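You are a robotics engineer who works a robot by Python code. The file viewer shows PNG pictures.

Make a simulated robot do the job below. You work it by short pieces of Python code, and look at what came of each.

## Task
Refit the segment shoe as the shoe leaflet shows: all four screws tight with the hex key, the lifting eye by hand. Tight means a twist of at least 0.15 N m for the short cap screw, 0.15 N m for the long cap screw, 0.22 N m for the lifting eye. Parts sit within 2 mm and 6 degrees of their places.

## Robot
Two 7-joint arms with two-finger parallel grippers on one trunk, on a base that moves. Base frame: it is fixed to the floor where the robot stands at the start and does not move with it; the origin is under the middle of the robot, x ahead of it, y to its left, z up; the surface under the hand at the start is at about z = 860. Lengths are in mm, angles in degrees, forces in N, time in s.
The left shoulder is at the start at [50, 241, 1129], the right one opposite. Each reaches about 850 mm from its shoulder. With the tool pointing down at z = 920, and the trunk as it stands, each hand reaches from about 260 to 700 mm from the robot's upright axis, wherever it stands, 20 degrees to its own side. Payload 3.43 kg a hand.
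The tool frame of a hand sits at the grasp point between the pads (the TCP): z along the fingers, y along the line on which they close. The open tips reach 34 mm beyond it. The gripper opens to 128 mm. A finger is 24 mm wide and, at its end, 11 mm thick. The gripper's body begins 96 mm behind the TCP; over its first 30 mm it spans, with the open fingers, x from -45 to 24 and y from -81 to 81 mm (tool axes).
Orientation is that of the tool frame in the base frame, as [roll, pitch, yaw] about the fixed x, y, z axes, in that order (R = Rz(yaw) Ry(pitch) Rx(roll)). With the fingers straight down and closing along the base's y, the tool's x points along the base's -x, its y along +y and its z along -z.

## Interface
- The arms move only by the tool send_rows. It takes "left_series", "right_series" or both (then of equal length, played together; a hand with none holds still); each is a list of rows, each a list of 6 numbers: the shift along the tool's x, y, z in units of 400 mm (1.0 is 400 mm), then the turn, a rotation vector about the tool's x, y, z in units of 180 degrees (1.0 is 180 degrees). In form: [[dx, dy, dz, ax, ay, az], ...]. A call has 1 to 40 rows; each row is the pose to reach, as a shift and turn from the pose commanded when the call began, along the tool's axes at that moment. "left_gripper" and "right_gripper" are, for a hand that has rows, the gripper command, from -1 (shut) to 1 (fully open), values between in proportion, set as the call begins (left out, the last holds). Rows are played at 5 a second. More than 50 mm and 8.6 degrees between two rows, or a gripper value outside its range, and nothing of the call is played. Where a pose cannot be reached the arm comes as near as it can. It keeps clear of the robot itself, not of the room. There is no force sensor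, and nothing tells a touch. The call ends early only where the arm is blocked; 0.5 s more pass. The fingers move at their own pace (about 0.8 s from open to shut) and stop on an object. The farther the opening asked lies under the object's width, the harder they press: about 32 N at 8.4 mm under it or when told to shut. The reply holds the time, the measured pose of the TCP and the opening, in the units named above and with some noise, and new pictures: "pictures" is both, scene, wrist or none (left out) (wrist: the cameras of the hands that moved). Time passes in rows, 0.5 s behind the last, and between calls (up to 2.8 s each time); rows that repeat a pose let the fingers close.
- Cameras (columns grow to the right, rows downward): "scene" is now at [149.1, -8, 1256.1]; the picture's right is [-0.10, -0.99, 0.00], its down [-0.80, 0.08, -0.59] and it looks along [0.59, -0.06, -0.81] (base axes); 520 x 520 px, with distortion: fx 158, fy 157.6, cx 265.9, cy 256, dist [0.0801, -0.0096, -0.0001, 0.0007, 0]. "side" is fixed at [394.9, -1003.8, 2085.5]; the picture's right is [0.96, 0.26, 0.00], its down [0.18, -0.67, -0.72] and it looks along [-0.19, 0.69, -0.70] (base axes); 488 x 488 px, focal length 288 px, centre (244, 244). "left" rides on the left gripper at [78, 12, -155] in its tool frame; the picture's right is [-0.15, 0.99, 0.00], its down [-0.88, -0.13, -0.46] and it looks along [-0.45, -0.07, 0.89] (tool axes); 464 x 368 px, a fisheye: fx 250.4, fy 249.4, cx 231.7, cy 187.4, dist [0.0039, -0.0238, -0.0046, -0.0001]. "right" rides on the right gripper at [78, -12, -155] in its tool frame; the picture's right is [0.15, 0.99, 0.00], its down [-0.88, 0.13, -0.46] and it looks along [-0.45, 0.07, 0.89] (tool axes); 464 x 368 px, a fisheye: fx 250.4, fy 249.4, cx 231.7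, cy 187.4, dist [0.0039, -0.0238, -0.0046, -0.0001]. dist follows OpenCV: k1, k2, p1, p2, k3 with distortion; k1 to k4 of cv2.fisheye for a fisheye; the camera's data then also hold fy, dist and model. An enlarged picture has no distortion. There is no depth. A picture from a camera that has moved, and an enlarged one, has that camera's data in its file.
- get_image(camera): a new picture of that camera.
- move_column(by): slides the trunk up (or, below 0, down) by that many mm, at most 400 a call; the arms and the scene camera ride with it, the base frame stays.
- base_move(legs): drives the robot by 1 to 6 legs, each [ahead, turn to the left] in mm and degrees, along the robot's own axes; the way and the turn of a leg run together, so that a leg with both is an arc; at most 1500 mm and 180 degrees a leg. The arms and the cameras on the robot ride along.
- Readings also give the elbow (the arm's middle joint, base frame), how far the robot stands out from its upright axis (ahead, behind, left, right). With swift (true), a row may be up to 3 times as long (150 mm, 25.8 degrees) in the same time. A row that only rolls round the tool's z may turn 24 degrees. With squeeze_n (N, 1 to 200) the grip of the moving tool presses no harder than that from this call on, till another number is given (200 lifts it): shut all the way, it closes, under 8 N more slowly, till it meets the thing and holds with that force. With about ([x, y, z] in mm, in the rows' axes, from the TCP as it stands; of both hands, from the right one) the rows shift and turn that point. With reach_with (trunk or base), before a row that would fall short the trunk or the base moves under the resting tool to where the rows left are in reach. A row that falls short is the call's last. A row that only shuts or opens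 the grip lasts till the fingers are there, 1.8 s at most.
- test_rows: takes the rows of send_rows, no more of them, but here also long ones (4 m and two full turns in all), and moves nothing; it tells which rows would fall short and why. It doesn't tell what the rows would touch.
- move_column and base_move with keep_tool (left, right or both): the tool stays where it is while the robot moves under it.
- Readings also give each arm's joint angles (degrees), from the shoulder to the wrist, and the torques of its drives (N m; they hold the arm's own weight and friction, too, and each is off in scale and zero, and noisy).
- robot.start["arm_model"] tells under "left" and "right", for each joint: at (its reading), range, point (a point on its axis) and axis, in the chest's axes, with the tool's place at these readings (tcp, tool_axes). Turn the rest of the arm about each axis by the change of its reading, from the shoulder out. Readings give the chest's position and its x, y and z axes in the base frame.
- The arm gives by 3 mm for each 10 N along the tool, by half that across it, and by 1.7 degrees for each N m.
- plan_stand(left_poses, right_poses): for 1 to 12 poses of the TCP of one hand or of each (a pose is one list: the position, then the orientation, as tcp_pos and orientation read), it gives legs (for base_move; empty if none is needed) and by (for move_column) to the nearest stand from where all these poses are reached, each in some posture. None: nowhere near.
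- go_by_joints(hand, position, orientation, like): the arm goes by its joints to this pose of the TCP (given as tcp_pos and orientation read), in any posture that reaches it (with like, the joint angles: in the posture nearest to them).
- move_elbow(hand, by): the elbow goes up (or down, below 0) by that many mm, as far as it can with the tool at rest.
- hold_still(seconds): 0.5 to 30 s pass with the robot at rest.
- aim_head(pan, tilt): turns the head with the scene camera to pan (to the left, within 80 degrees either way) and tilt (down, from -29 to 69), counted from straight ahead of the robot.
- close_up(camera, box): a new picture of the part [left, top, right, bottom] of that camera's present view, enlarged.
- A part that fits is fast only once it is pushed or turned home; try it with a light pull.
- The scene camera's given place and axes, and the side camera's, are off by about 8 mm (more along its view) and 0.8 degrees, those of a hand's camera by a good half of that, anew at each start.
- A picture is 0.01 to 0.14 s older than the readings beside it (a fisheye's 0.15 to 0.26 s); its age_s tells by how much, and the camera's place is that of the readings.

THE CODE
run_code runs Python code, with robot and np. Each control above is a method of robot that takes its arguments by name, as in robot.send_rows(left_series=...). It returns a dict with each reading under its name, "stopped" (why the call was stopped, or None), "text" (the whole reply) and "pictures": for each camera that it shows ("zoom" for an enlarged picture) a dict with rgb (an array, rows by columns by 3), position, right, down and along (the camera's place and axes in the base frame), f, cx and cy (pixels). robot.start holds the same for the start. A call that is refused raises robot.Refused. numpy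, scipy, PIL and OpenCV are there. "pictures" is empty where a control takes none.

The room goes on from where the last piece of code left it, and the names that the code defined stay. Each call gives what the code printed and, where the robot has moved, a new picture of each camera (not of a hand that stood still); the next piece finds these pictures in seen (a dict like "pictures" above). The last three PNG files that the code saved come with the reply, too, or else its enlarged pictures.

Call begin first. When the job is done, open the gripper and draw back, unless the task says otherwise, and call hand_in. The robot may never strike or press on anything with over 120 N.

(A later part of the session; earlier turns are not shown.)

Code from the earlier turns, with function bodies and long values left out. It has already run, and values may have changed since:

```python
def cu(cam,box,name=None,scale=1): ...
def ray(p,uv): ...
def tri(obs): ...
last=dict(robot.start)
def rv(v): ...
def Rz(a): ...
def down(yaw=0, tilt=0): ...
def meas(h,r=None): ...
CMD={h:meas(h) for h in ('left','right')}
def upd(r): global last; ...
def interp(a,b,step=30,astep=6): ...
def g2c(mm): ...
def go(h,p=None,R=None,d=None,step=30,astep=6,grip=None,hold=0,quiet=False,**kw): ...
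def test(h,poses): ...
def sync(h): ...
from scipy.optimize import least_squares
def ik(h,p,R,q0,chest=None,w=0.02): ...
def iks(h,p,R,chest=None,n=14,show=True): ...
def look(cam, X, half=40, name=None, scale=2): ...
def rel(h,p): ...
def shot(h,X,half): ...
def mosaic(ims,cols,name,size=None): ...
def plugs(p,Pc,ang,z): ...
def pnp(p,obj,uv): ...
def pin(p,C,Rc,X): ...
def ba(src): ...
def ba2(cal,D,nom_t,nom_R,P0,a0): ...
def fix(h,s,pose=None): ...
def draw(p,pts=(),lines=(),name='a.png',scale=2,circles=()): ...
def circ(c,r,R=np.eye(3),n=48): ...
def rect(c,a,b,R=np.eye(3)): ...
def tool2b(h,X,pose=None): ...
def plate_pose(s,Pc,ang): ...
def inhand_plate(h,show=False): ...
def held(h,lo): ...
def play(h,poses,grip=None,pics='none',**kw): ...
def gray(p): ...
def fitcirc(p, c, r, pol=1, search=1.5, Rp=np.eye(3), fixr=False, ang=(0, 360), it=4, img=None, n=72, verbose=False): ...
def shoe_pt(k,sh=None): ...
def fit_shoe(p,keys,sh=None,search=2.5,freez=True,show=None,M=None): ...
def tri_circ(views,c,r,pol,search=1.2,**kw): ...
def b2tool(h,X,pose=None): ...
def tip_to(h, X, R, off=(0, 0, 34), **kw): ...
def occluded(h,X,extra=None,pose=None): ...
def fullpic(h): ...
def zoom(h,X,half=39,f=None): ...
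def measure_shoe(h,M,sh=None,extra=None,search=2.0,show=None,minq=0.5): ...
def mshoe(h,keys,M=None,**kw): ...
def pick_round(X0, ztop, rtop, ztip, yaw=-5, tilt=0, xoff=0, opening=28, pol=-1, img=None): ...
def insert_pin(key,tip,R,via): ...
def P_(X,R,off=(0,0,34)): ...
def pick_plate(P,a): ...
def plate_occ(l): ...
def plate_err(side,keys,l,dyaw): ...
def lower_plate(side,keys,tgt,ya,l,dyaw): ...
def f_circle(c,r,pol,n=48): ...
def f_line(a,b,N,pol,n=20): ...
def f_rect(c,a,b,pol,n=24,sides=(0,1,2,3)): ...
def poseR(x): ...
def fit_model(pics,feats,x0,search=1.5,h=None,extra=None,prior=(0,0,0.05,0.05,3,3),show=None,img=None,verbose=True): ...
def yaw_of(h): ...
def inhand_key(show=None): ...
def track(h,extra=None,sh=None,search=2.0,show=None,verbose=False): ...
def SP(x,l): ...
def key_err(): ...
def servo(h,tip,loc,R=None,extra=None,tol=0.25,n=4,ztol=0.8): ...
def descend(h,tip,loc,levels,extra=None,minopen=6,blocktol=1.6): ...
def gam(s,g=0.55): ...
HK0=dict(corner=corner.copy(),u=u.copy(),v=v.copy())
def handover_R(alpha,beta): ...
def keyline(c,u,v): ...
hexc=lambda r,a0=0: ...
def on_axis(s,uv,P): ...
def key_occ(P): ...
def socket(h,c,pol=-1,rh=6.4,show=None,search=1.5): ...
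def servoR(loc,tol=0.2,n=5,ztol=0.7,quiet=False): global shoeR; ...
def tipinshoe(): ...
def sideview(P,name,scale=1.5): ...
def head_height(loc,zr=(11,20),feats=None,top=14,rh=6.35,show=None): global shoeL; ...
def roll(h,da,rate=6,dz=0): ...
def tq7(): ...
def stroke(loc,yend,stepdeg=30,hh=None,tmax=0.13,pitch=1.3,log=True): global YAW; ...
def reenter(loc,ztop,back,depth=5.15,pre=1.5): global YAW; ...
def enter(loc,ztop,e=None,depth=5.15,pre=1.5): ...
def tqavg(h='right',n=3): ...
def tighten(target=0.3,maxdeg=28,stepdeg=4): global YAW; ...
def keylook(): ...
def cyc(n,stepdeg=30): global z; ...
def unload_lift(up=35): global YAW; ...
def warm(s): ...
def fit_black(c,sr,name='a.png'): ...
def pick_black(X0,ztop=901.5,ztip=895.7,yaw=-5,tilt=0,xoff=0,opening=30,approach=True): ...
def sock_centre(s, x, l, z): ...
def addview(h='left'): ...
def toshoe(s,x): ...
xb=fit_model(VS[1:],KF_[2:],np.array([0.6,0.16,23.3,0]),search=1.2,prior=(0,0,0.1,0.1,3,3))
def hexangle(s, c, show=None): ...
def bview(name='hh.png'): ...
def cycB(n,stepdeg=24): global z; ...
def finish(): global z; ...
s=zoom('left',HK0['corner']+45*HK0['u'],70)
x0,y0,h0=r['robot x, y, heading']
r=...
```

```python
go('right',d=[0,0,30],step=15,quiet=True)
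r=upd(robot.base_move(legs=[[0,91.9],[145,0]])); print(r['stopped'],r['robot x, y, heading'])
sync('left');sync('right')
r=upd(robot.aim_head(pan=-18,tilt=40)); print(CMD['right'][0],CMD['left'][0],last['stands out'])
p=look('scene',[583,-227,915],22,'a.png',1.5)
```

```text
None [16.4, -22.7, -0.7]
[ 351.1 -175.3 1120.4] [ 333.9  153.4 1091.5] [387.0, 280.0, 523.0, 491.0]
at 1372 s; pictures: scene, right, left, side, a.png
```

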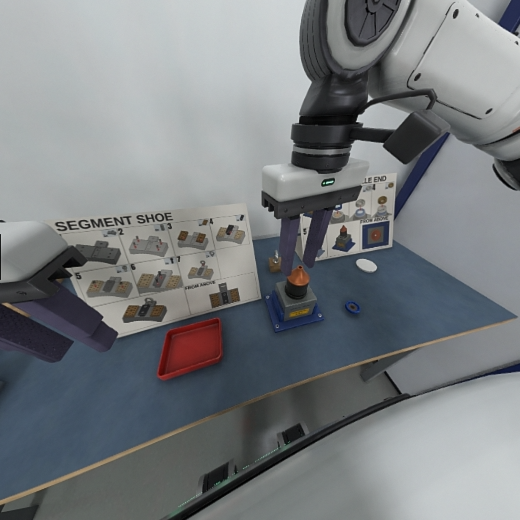

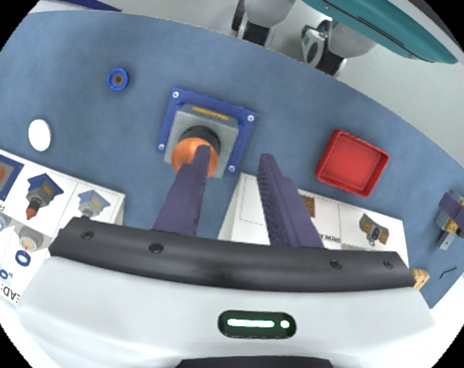

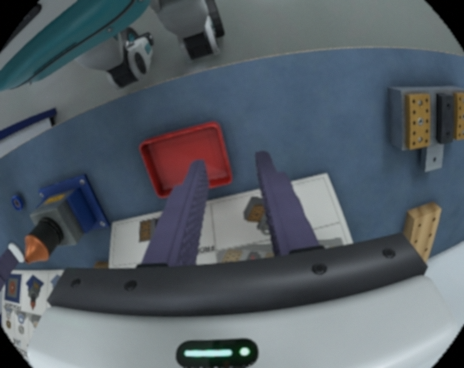

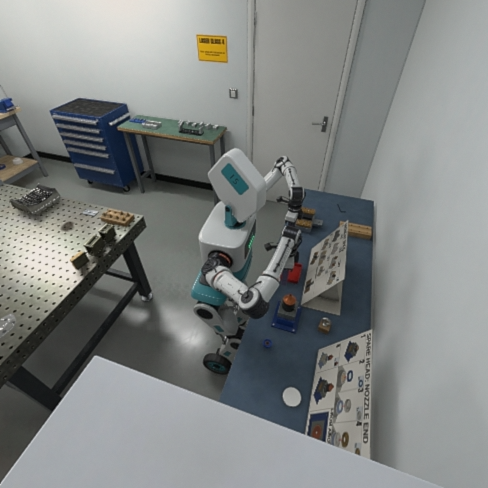

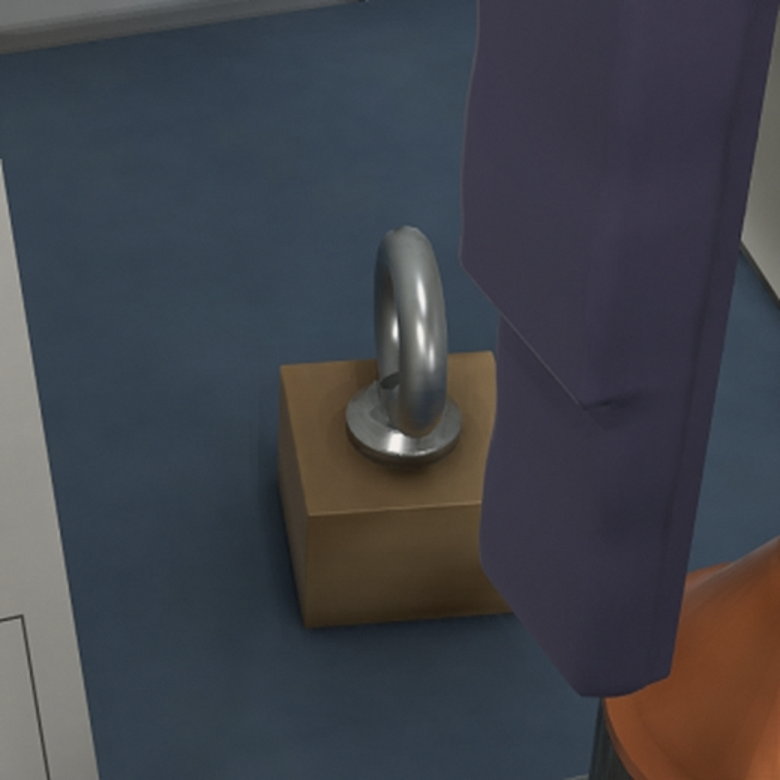

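```python
cu('scene',[178,248,258,318],'b.png',1.6)
cu('scene',[112,280,178,335],'c.png',1.3)
go('right',[500,-235,1150],down(-8),step=20,astep=5,hold=3,grip=60)
f1=fullpic('right'); e1=zoom('right',[583,-227,915],39,f1); draw(gam(e1,0.8),name='a.png',scale=1.5)
```

```text
right t 1375.5 pos [ 500.1 -235.1 1150.7] ori [180.    0.1 172.1] open 60.4 | meas-cmd [ 0.1 -0.1  0.7] [-0.01 -0.1   0.1 ] 
   q [ 123.    34.3  -97.7   78.3  114.7 -106.    53.1] tq [12.02 -1.72  5.58 -2.42  0.05 -0.09  0.03] stopped None
at 1376 s; pictures: scene, right, side, b.png, c.png, a.png
```

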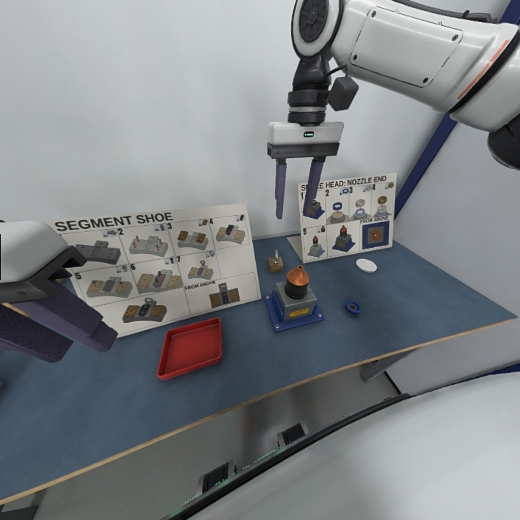

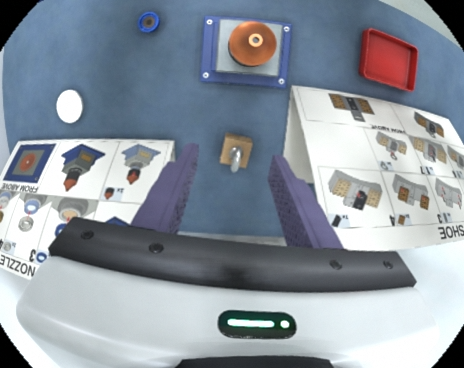

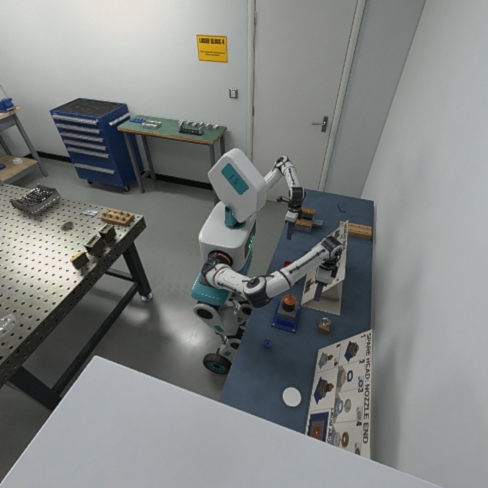

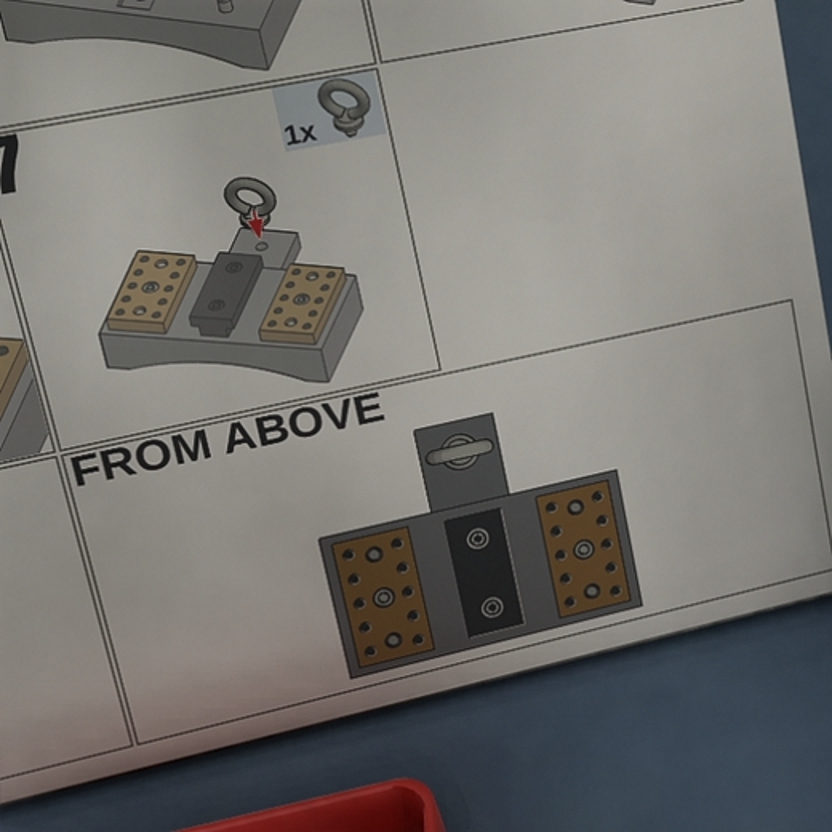

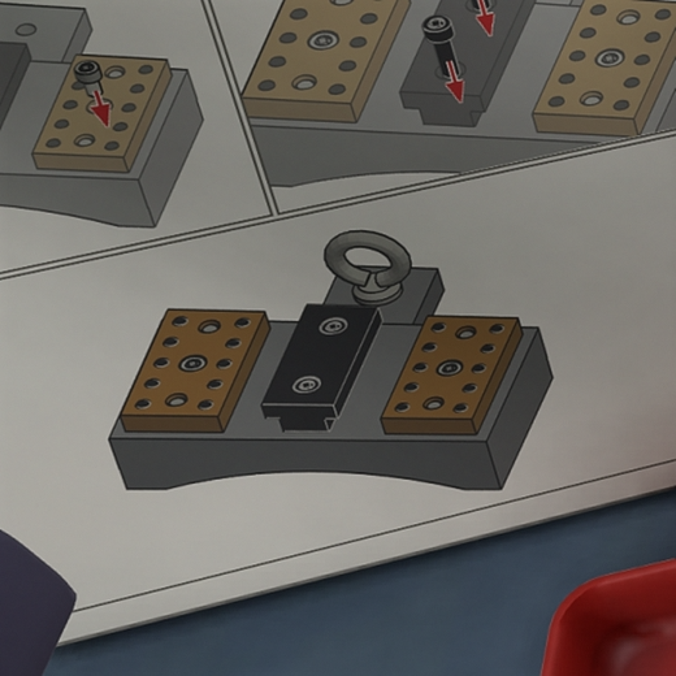

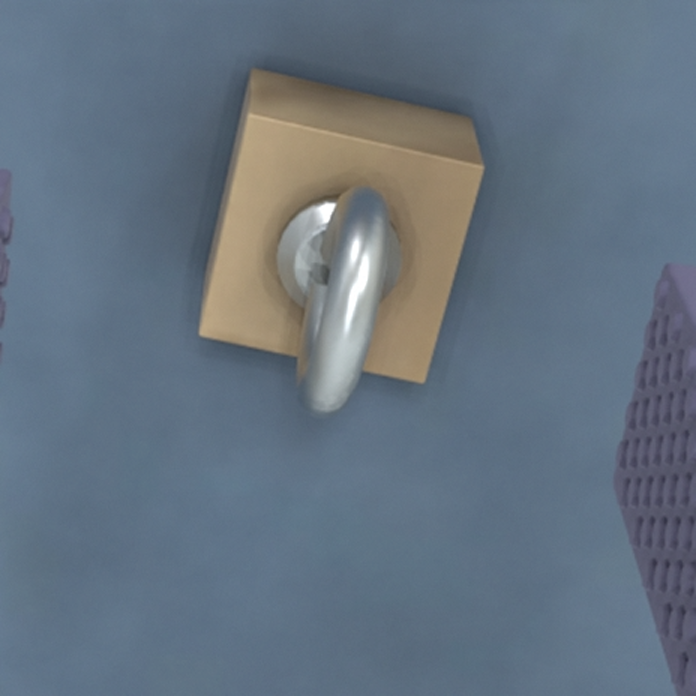

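```python
w1=zoom('right',[560,-150,1000],110,f1); draw(gam(w1,0.8),name='w1.png',scale=2)
go('right',[500,-320,1150],down(-8),step=20,astep=5,hold=3,grip=128)
f2=fullpic('right'); e2=zoom('right',[583,-227,915],39,f2); draw(gam(e2,0.8),name='a.png',scale=1.5)
w2=zoom('right',[560,-150,1000],110,f2); draw(gam(w2,0.8),name='w2.png',scale=2)
```

```text
right t 1377.2 pos [ 498.9 -320.  1148.8] ori [-179.7   -0.1  172.1] open 127.4 | meas-cmd [-1.1  0.  -1.2] [-0.28  0.14  0.1 ] 
   q [ 123.7   43.9  -99.3   78.3  111.1 -108.9   43.3] tq [11.8  -4.18  5.5  -2.18 -0.04 -0.07  0.03] stopped None
at 1377 s; pictures: scene, right, side, w1.png, a.png, w2.png
```

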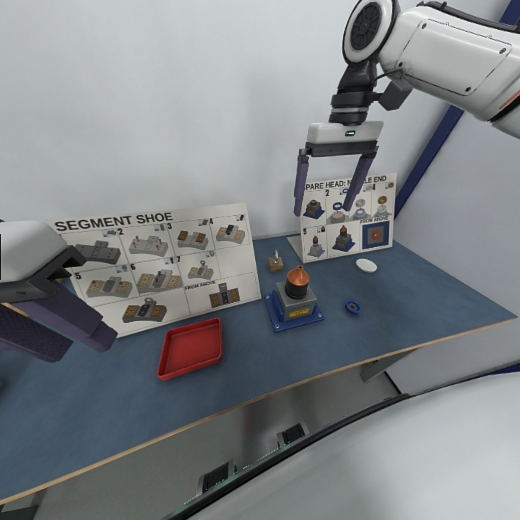

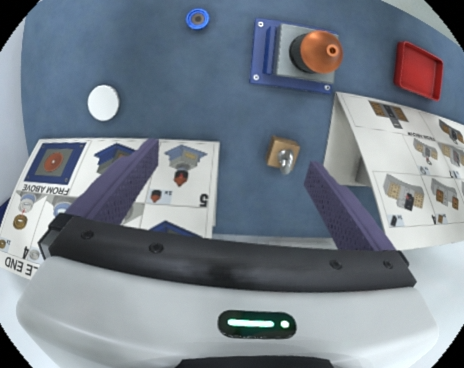

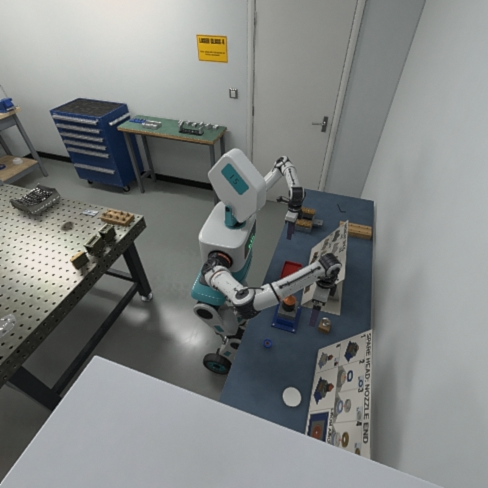

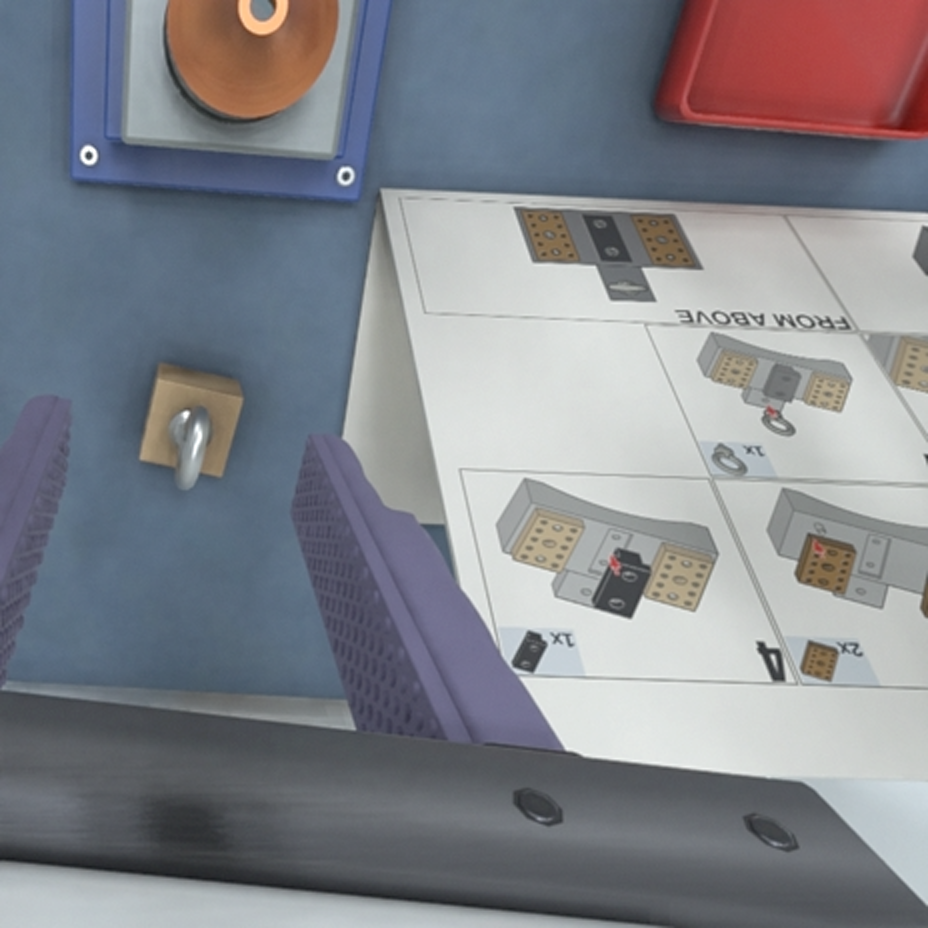

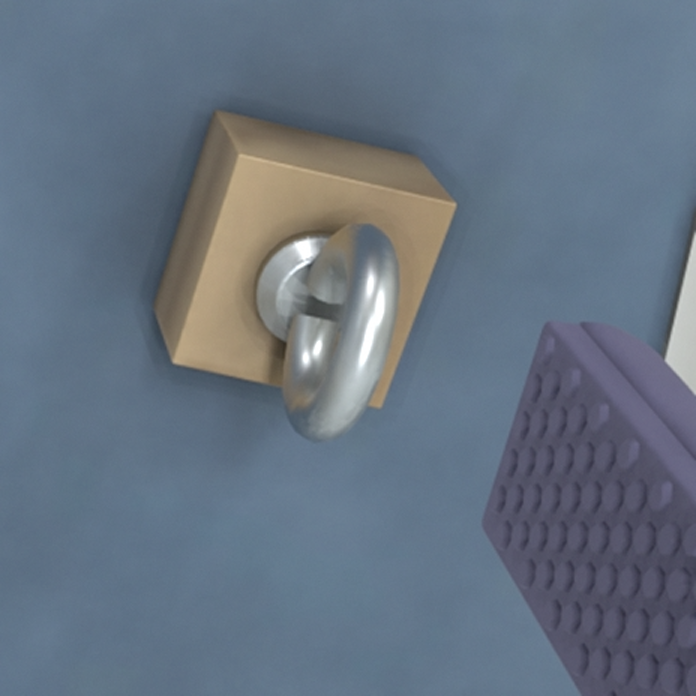

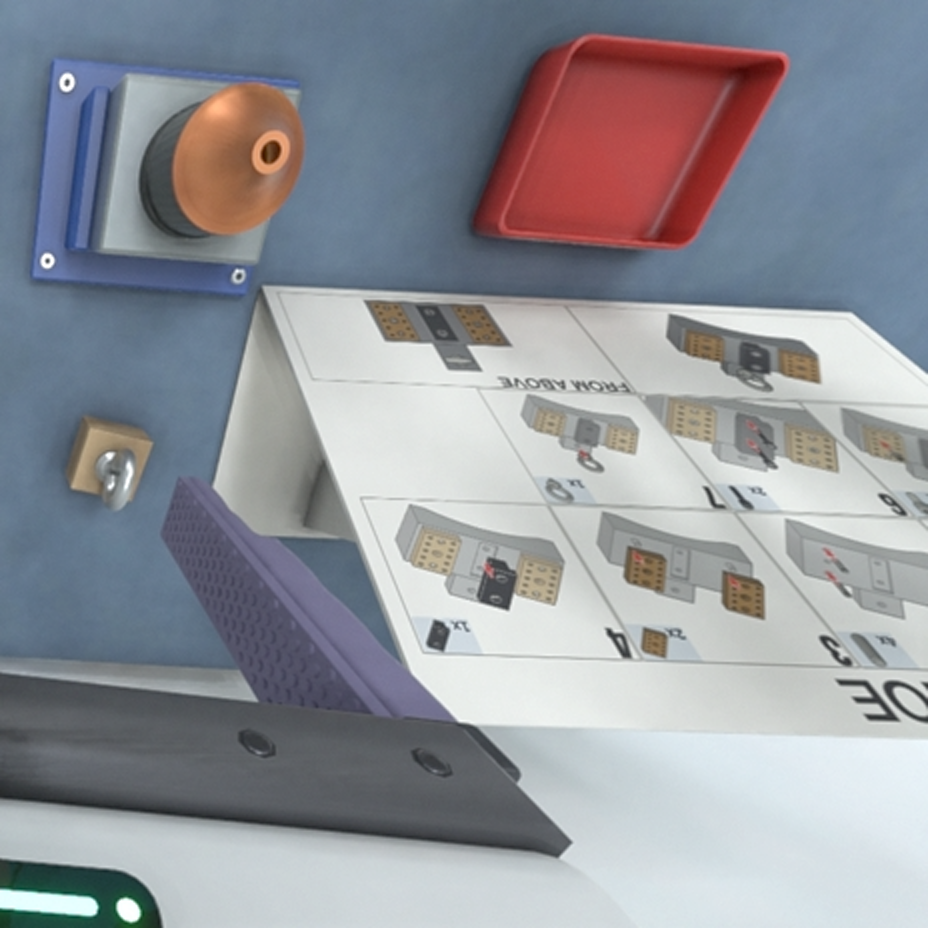

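```python
def T2(pa,ua,sa,pb,ub,sb):
    X,e=tri([(pa,(np.array(ua)+0.5)/sa-0.5),(pb,(np.array(ub)+0.5)/sb-0.5)]); return X,np.round(np.abs(e).max(),1)
for nm,a,b in (('blk TL',(249,113),(238,153)),('blk TR',(484,166),(457,203)),('blk BR',(425,383),(382,408)),('blk BL',(199,335),(172,362)),('blk foot TL',(252,69),(217,111)),('ring near',(362,210),(366,247)),('ring far',(323,388),(314,413))):
    print(nm,*T2(e1,a,1.5,e2,b,1.5))
for nm,a,b in (('board bottom corner',(381,189),(263,286)),('frame1',(425,313),(313,379)),('frame2',(460,468),(361,498)),('frame3',(507,677),(422,654)),('frame0',(399,198),(278,293)),('nozzle',(263,8),(270,151))):
    print(nm,*T2(w1,a,2,w2,b,2))
print('board2 corner',*T2(f1,(175,139),1,f2,(219,141),1))
```

```text
blk TL [ 542.88 -245.49  896.72] 7.0
blk TR [ 552.88 -199.4   898.67] 6.9
blk BR [ 599.2  -209.58  898.48] 6.7
blk BL [ 588.9  -256.03  897.55] 6.5
blk foot TL [ 542.15 -245.26  867.15] 6.8
ring near [ 553.02 -224.26  925.63] 7.7
ring far [ 588.09 -231.2   926.86] 6.8
board bottom corner [ 450.7  -131.91  874.73] 2.1
frame1 [ 496.55 -124.96  952.32] 2.1
frame2 [ 540.7  -126.6  1028.09] 3.0
frame3 [ 587.79 -125.15 1097.34] 2.8
frame0 [ 454.39 -124.26  882.44] 2.2
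nozzle [ 392.24 -212.21 1039.15] 2.1
board2 corner [ 556.65 -343.99  853.96] 1.4
at 1377 s; pictures: none, as the robot has not moved
```

```python
go('right',[520,-250,1150],down(-11.5),step=20,astep=5,hold=3,grip=30)
p=look('scene',tool2b('right',[0,0,-110]),55)
L=[np.array([tool2b('right',[xx,yy,zz]) for xx,yy in ((-45,-81),(-45,81),(24,81),(24,-81),(-45,-81))]) for zz in (-96,-126)]+[np.array([tool2b('right',[12,y,0]),tool2b('right',[12,y,36])]) for y in (-15,15)]
draw(gam(p,0.8),lines=L,name='a.png',scale=2)
p=look('side',tool2b('right',[0,0,-110]),40); draw(gam(p,0.8),lines=L,name='b.png',scale=1.5)
```

```text
right t 1378.7 pos [ 520.9 -247.9 1149.5] ori [-179.9   -0.2  168.7] open 29.5 | meas-cmd [ 0.9  2.1 -0.5] [-0.06  0.22  0.2 ] 
   q [ 122.2   32.8  -99.2   72.2  113.5 -106.5   51.4] tq [12.15 -1.66  5.58 -2.11  0.    0.05 -0.01] stopped None
at 1379 s; pictures: scene, right, side, a.png, b.png
```

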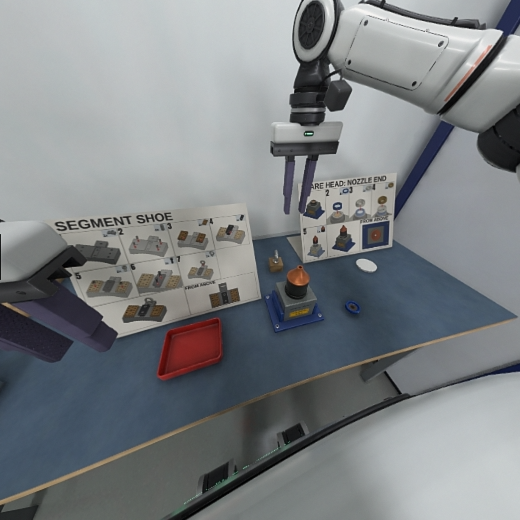

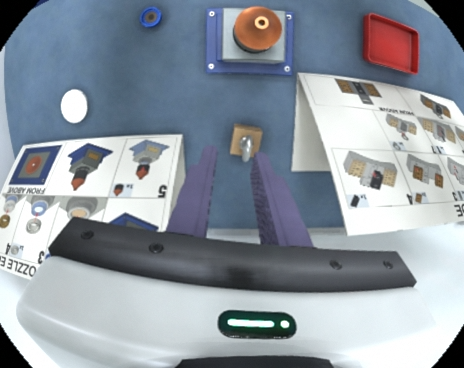

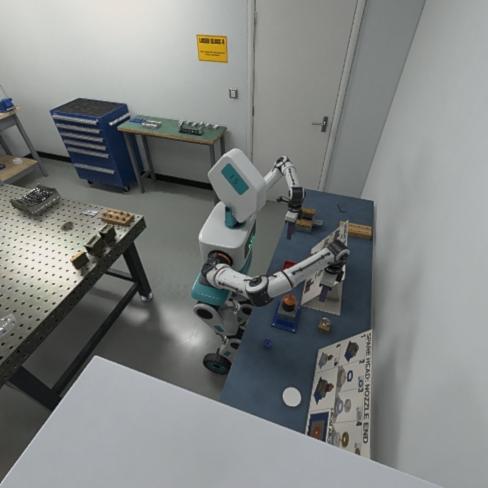

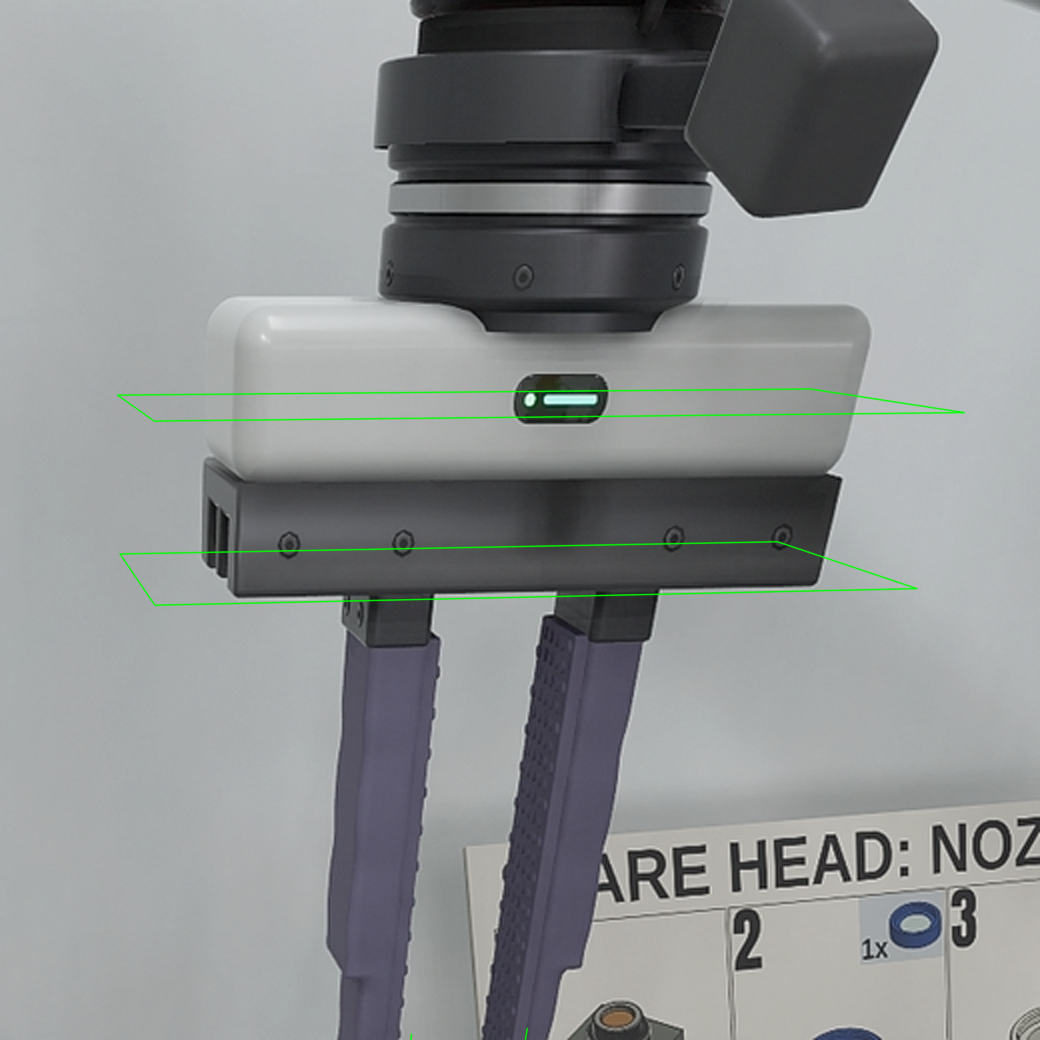

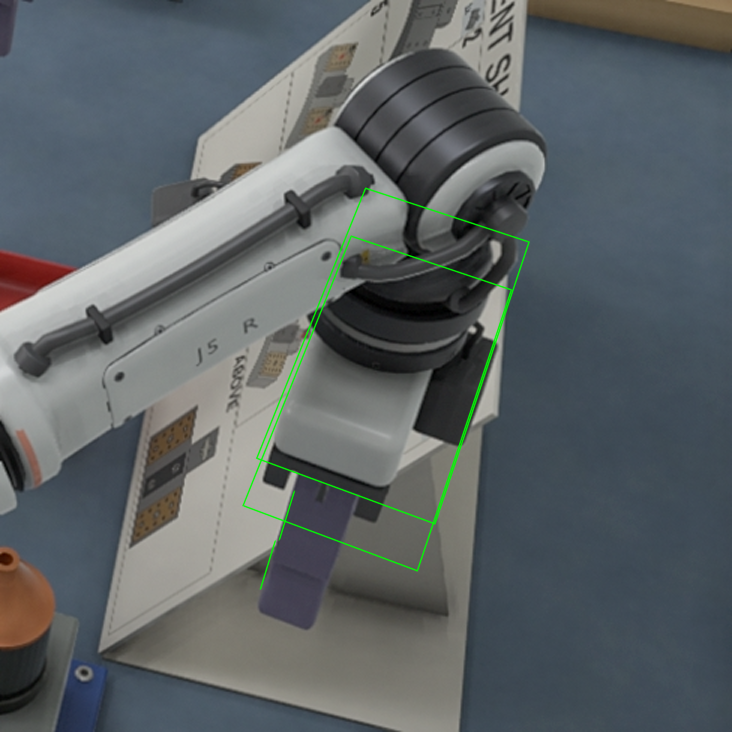

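```python
RE=down(-11.5); ftR=np.array([0,0.2,36.])
test('right',[P_([571,-228,1080],RE,ftR),P_([571,-228,975],RE,ftR),P_([571,-228,905],RE,ftR)])
tip_to('right',[571,-232,1085],RE,off=ftR,step=15,quiet=True)
tip_to('right',[571,-229,1020],RE,off=ftR,step=12,hold=1)
tip_to('right',[571,-228,968],RE,off=ftR,step=10,hold=3,grip=44)
def torus_pts(c,ang,Rm=18,rt=5,n=60,m=24):
    u=np.array([np.cos(np.radians(ang)),np.sin(np.radians(ang)),0]); w=np.array([0,0,1.]); v=np.cross(w,u)
    a=np.linspace(0,2*np.pi,n); return np.array(c)+Rm*(np.cos(a)[:,None]*u+np.sin(a)[:,None]*w)
e3=zoom('right',[571,-228,915],39)
draw(gam(e3,0.8),lines=[torus_pts([571,-227.7,923],-11.5),circ(np.array([571,-227.7,897]),12.5)],name='a.png',scale=2)
```

```text
every row is in reach
right t 1381.7 pos [ 570.4 -229.6 1055.4] ori [-179.8   -0.2  168.7] open 29.5 | meas-cmd [-0.56 -0.4  -0.6 ] [-0.16  0.24  0.2 ] 
   q [ 111.5   28.1 -101.5   67.4  107.9  -96.5   49.1] tq [13.54 -2.02  5.82 -2.23 -0.01 -0.02  0.02] stopped None
right t 1383.5 pos [ 569.1 -227.6 1004.2] ori [-179.8   -0.2  168.7] open 44.8 | meas-cmd [-1.86  0.6   0.2 ] [-0.16  0.24  0.2 ] 
   q [ 107.3   29.8 -103.5   71.7  105.7  -90.6   50.9] tq [13.96 -0.84  5.82 -1.97  0.   -0.06  0.01] stopped None
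at 1384 s; pictures: scene, right, side, a.png
```

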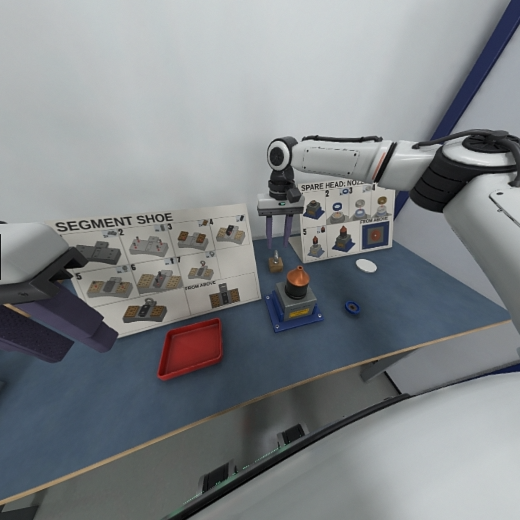

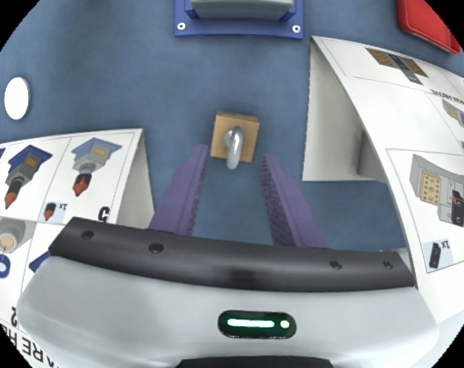

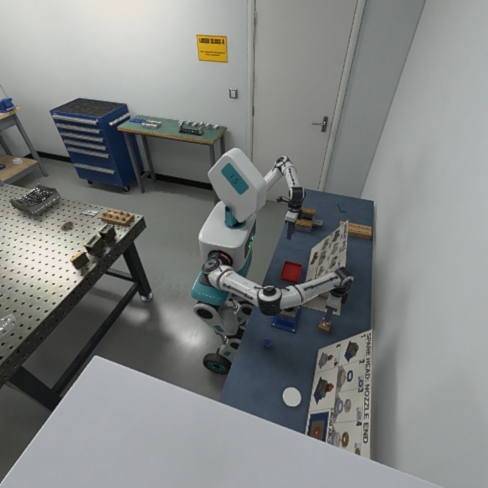

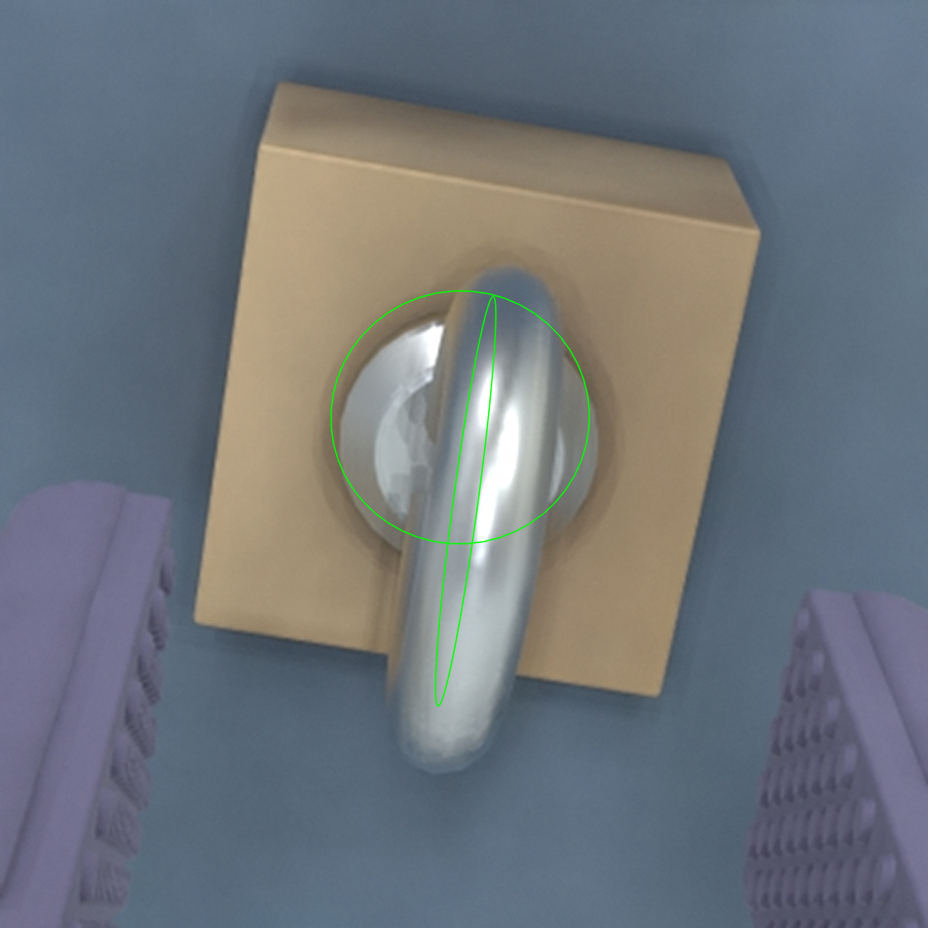

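```python
tip_to('right',[571,-262,972],down(20),off=ftR,step=10,astep=5,hold=3,grip=90)
e4=zoom('right',[571,-228,915],39)
draw(gam(e4,0.8),lines=[torus_pts([573,-227.2,923],-11.5),circ(np.array([573,-227.2,897]),12.5)],name='a.png',scale=2)
p=look('scene',[571,-228,915],14); draw(gam(p,0.7),name='b.png',scale=1.5)
```

```text
right t 1385.6 pos [ 571.3 -261.3 1008.2] ori [ 179.9   -0.1 -160.1] open 90.1 | meas-cmd [0.23 0.89 0.2 ] [ 0.06  0.13 -0.1 ] 
   q [ 107.3   33.7 -102.3   71.6  104.5  -92.3   16. ] tq [14.17 -2.12  5.92 -1.65 -0.01 -0.02  0.06] stopped None
at 1386 s; pictures: scene, right, side, a.png, b.png
```

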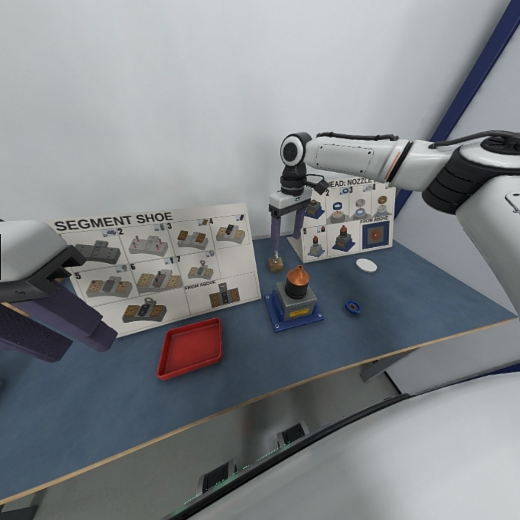

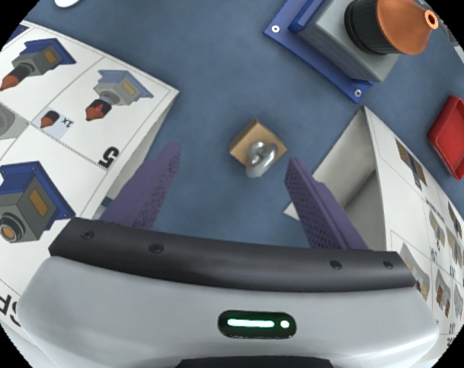

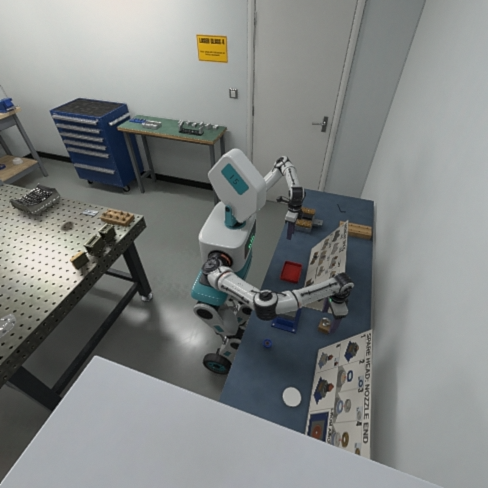

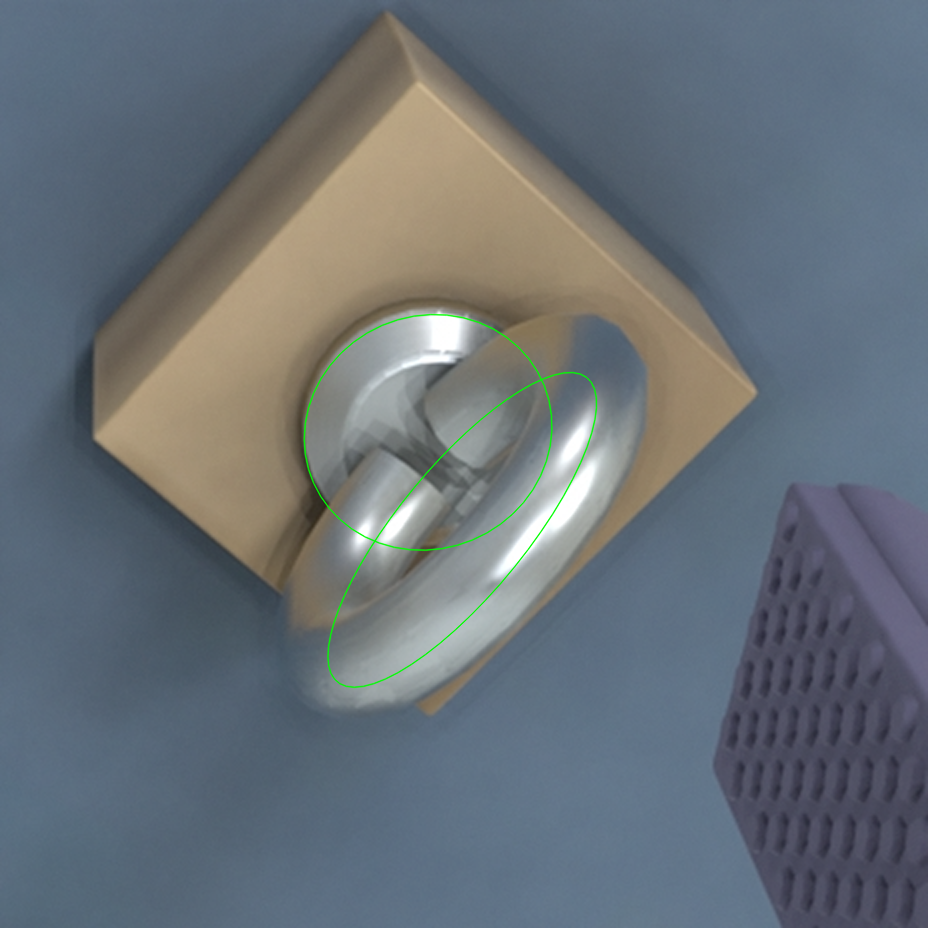

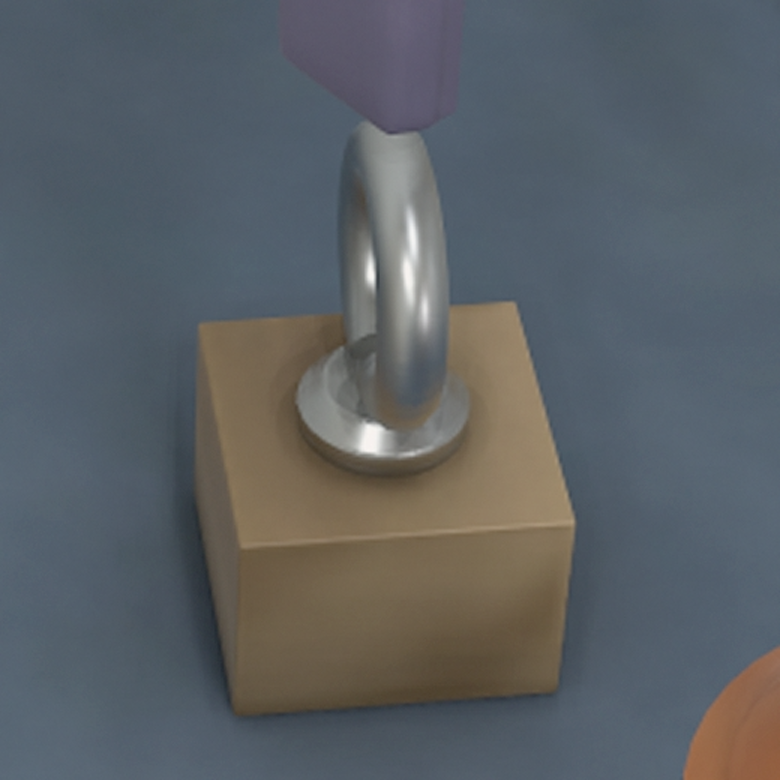

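```python
U=lambda L: (np.array(L,float)+0.5)/2-0.5
blk={0:[((-1,-1,1),(259,146)),((-1,1,1),(760,232)),((1,1,1),(659,695)),((1,-1,1),(194,621)),((-1,-1,0),(279,82)),((-1,1,0),(726,159))],
     1:[((-1,-1,1),(418,80)),((-1,1,1),(757,392)),((1,1,1),(430,715)),((1,-1,1),(94,438)),((-1,-1,0),(387,10)),((-1,1,0),(698,297)),((1,-1,0),(95,337))]}
sil={0:[(512,266),(470,288),(552,295),(562,370),(553,480),(535,600),(505,710),(443,772),(400,740),(387,680),(407,540),(438,370)],
     1:[(580,313),(620,330),(647,380),(643,445),(600,530),(530,610),(450,682),(350,715),(300,690),(283,610),(305,545),(345,485),(500,335),(540,317)]}
col={0:[(340,440),(365,365),(440,320),(355,500),(400,550),(598,440),(580,510)],1:[(304,430),(330,358),(400,312),(440,309),(316,490)]}
col2={0:[(374,445),(392,392),(430,368),(385,495)],1:[(343,430),(375,380),(430,358)]}
EV=[e3,e4]
def eres(q):
    bx,by,ba,hs,zt,cx,cy,cz,ang,Rm,rt,zc,rc,zc2,rc2=q[:15]; out=[]
    for i,p in enumerate(EV):
        d=q[15+3*i:18+3*i]; o=np.array(p['position'])+d
        for (sx,sy,t),uv in blk[i]:
            X=np.array([bx,by,zt if t else 859.5])+Rz(ba)@np.array([sx*hs,sy*hs,0]); v=ray(p,U([uv]))[0]; v=v/np.linalg.norm(v); out+=list(np.cross(X-o,v))
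        C=torus_pts([cx,cy,cz],ang,Rm,n=721)
        for uv in sil[i]:
            v=ray(p,U([uv]))[0]; v=v/np.linalg.norm(v); out.append(np.linalg.norm(np.cross(C-o,v),axis=1).min()-rt)
        for L,zz,rr in ((col[i],zc,rc),(col2[i],zc2,rc2)):
            for uv in L:
                v=ray(p,U([uv]))[0]; Q=o+v*(zz-o[2])/v[2]; out.append(np.hypot(Q[0]-cx,Q[1]-cy)-rr)
        out+=list(d*0.15)
    out+=[0.3*(cx-bx),0.3*(cy-by)]
    return np.array(out)
o=least_squares(eres,[572,-227,-11.5,24,893,572,-227,922,-11.5,18,5,897,12.5,900,8.5,0,0,0,0,0,0],loss='soft_l1',f_scale=0.2,diff_step=None,x_scale=1)
print(dict(zip('bx by ba hs zt cx cy cz ang Rm rt zc rc zc2 rc2'.split(),o.x[:15].round(2))),o.x[15:],np.abs(o.fun).max())
EY=o.x.copy()
```

```text
{'bx': np.float64(572.95), 'by': np.float64(-227.13), 'ba': np.float64(-12.93), 'hs': np.float64(23.99), 'zt': np.float64(892.88), 'cx': np.float64(572.83), 'cy': np.float64(-227.16), 'cz': np.float64(920.99), 'ang': np.float64(-12.94), 'Rm': np.float64(17.47), 'rt': np.float64(4.78), 'zc': np.float64(897.5), 'rc': np.float64(12.63), 'zc2': np.float64(901.48), 'rc2': np.float64(9.19)} [-0.59 -0.24  0.01  0.59  0.24 -0.16] 0.5661388067737345
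at 1386 s; pictures: none, as the robot has not moved
```

```python
RE=down(-12.9); ftR=np.array([0.3,0.2,36.]); EC=np.array([572.8,-227.2,921.])
tip_to('right',[572.8,-227.2,968],RE,off=ftR,step=10,astep=5,hold=1,grip=36,quiet=True)
tip_to('right',[572.8,-227.2,925],RE,off=ftR,step=8,hold=1,quiet=True)
tip_to('right',[572.8,-227.2,908],RE,off=ftR,step=4,hold=3)
def eye_lines(c,ang):
    c=np.array(c); return [torus_pts(c,ang,17.5),circ(c+[0,0,-23.5],12.6),circ(c+[0,0,-19.5],9.2)]
s=zoom('right',EC+[0,0,-10],45)
xb=fit_model([s],f_rect([0,0,0],24,24,0),np.array([572.9,-227.15,892.9,-12.9]),search=2.0,h='right',extra=lambda P:np.abs(P[:,1])<7,prior=(0,0,0.3,0.1,30,30))
draw(gam(s,0.8),lines=eye_lines(np.r_[xb[:2],xb[2]+28.1],xb[3])+[rect(xb[:3],24,24,Rz(xb[3]))],name='a.png',scale=2)
print('ring centre in tool',b2tool('right',np.r_[xb[:2],xb[2]+28.1]))
```

```text
right t 1390.8 pos [ 573.6 -226.2  941.8] ori [-179.8   -0.2  167. ] open 35.5 | meas-cmd [ 0.55  1.26 -2.2 ] [-0.15  0.24 -0.1 ] 
   q [ 101.6   30.  -105.6   73.1  102.5  -84.1   53.5] tq [14.25 -0.66  6.   -1.65  0.01 -0.07 -0.01] stopped None
Traceback (most recent call last):
  File "code167", line 8, in <module>
    xb=fit_model([s],f_rect([0,0,0],24,24,0),np.array([572.9,-227.15,892.9,-12.9]),search=2.0,h='right',extra=lambda P:np.abs(P[:,1])<7,prior=(0,0,0.3,0.1,30,30))
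  File "code70", line 16, in fit_model
    vis=~occluded(h,X,extra) if h else np.ones(len(X),bool)
         ~~~~~~~~^^^^^^^^^^^
  File "code48", line 8, in occluded
    if extra: m|=extra(P)
              ^^^^^^^^^^^
ValueError: operands could not be broadcast together with shapes (96,150) (96,3) (96,150)
at 1391 s; pictures: scene, right, side, 2992_zoom.png
```

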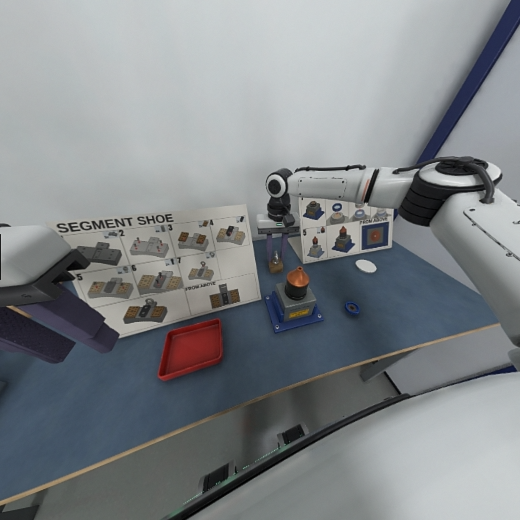

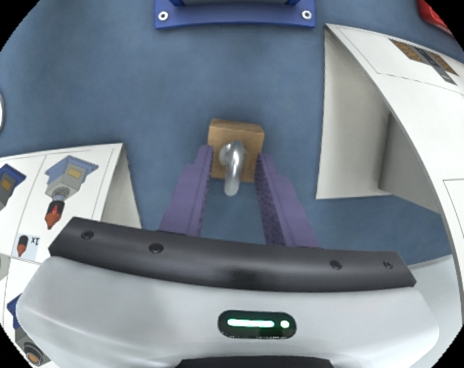

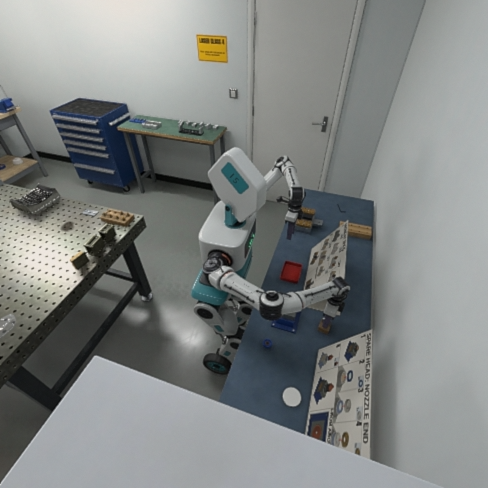

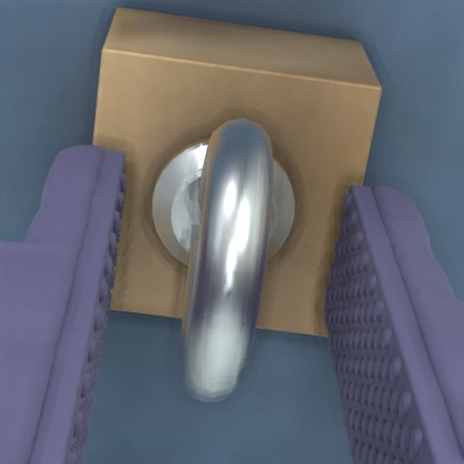

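```python
def eye_occ(P): return (np.abs(P[...,1])<7)&(np.abs(P[...,0])<24)&(P[...,2]>-12)&(P[...,2]<45)
def blockfit(name='a.png'):
    s=zoom('right',EC+[0,0,-15],45)
    xb=fit_model([s],f_rect([0,0,0],24,24,0),np.array([572.9,-227.15,892.9,-12.9]),search=2.5,h='right',extra=eye_occ,prior=(0,0,0.3,0.1,30,30))
    draw(gam(s,0.8),lines=eye_lines(np.r_[xb[:2],xb[2]+28.1],xb[3])+[rect(xb[:3],24,24,Rz(xb[3]))],name=name,scale=2)
    print('ring centre in tool',b2tool('right',np.r_[xb[:2],xb[2]+28.1])); return xb
xb=blockfit()
```

```text
fit [ 571.94 -228.06  894.82  -12.79    0.     -0.  ] n 47 med 0.015 | per feat -0.02(7) 0.01(24) 0.01(8) 0.00(8)
ring centre in tool [ 0.95 -0.83 21.08]
at 1391 s; pictures: a.png
```

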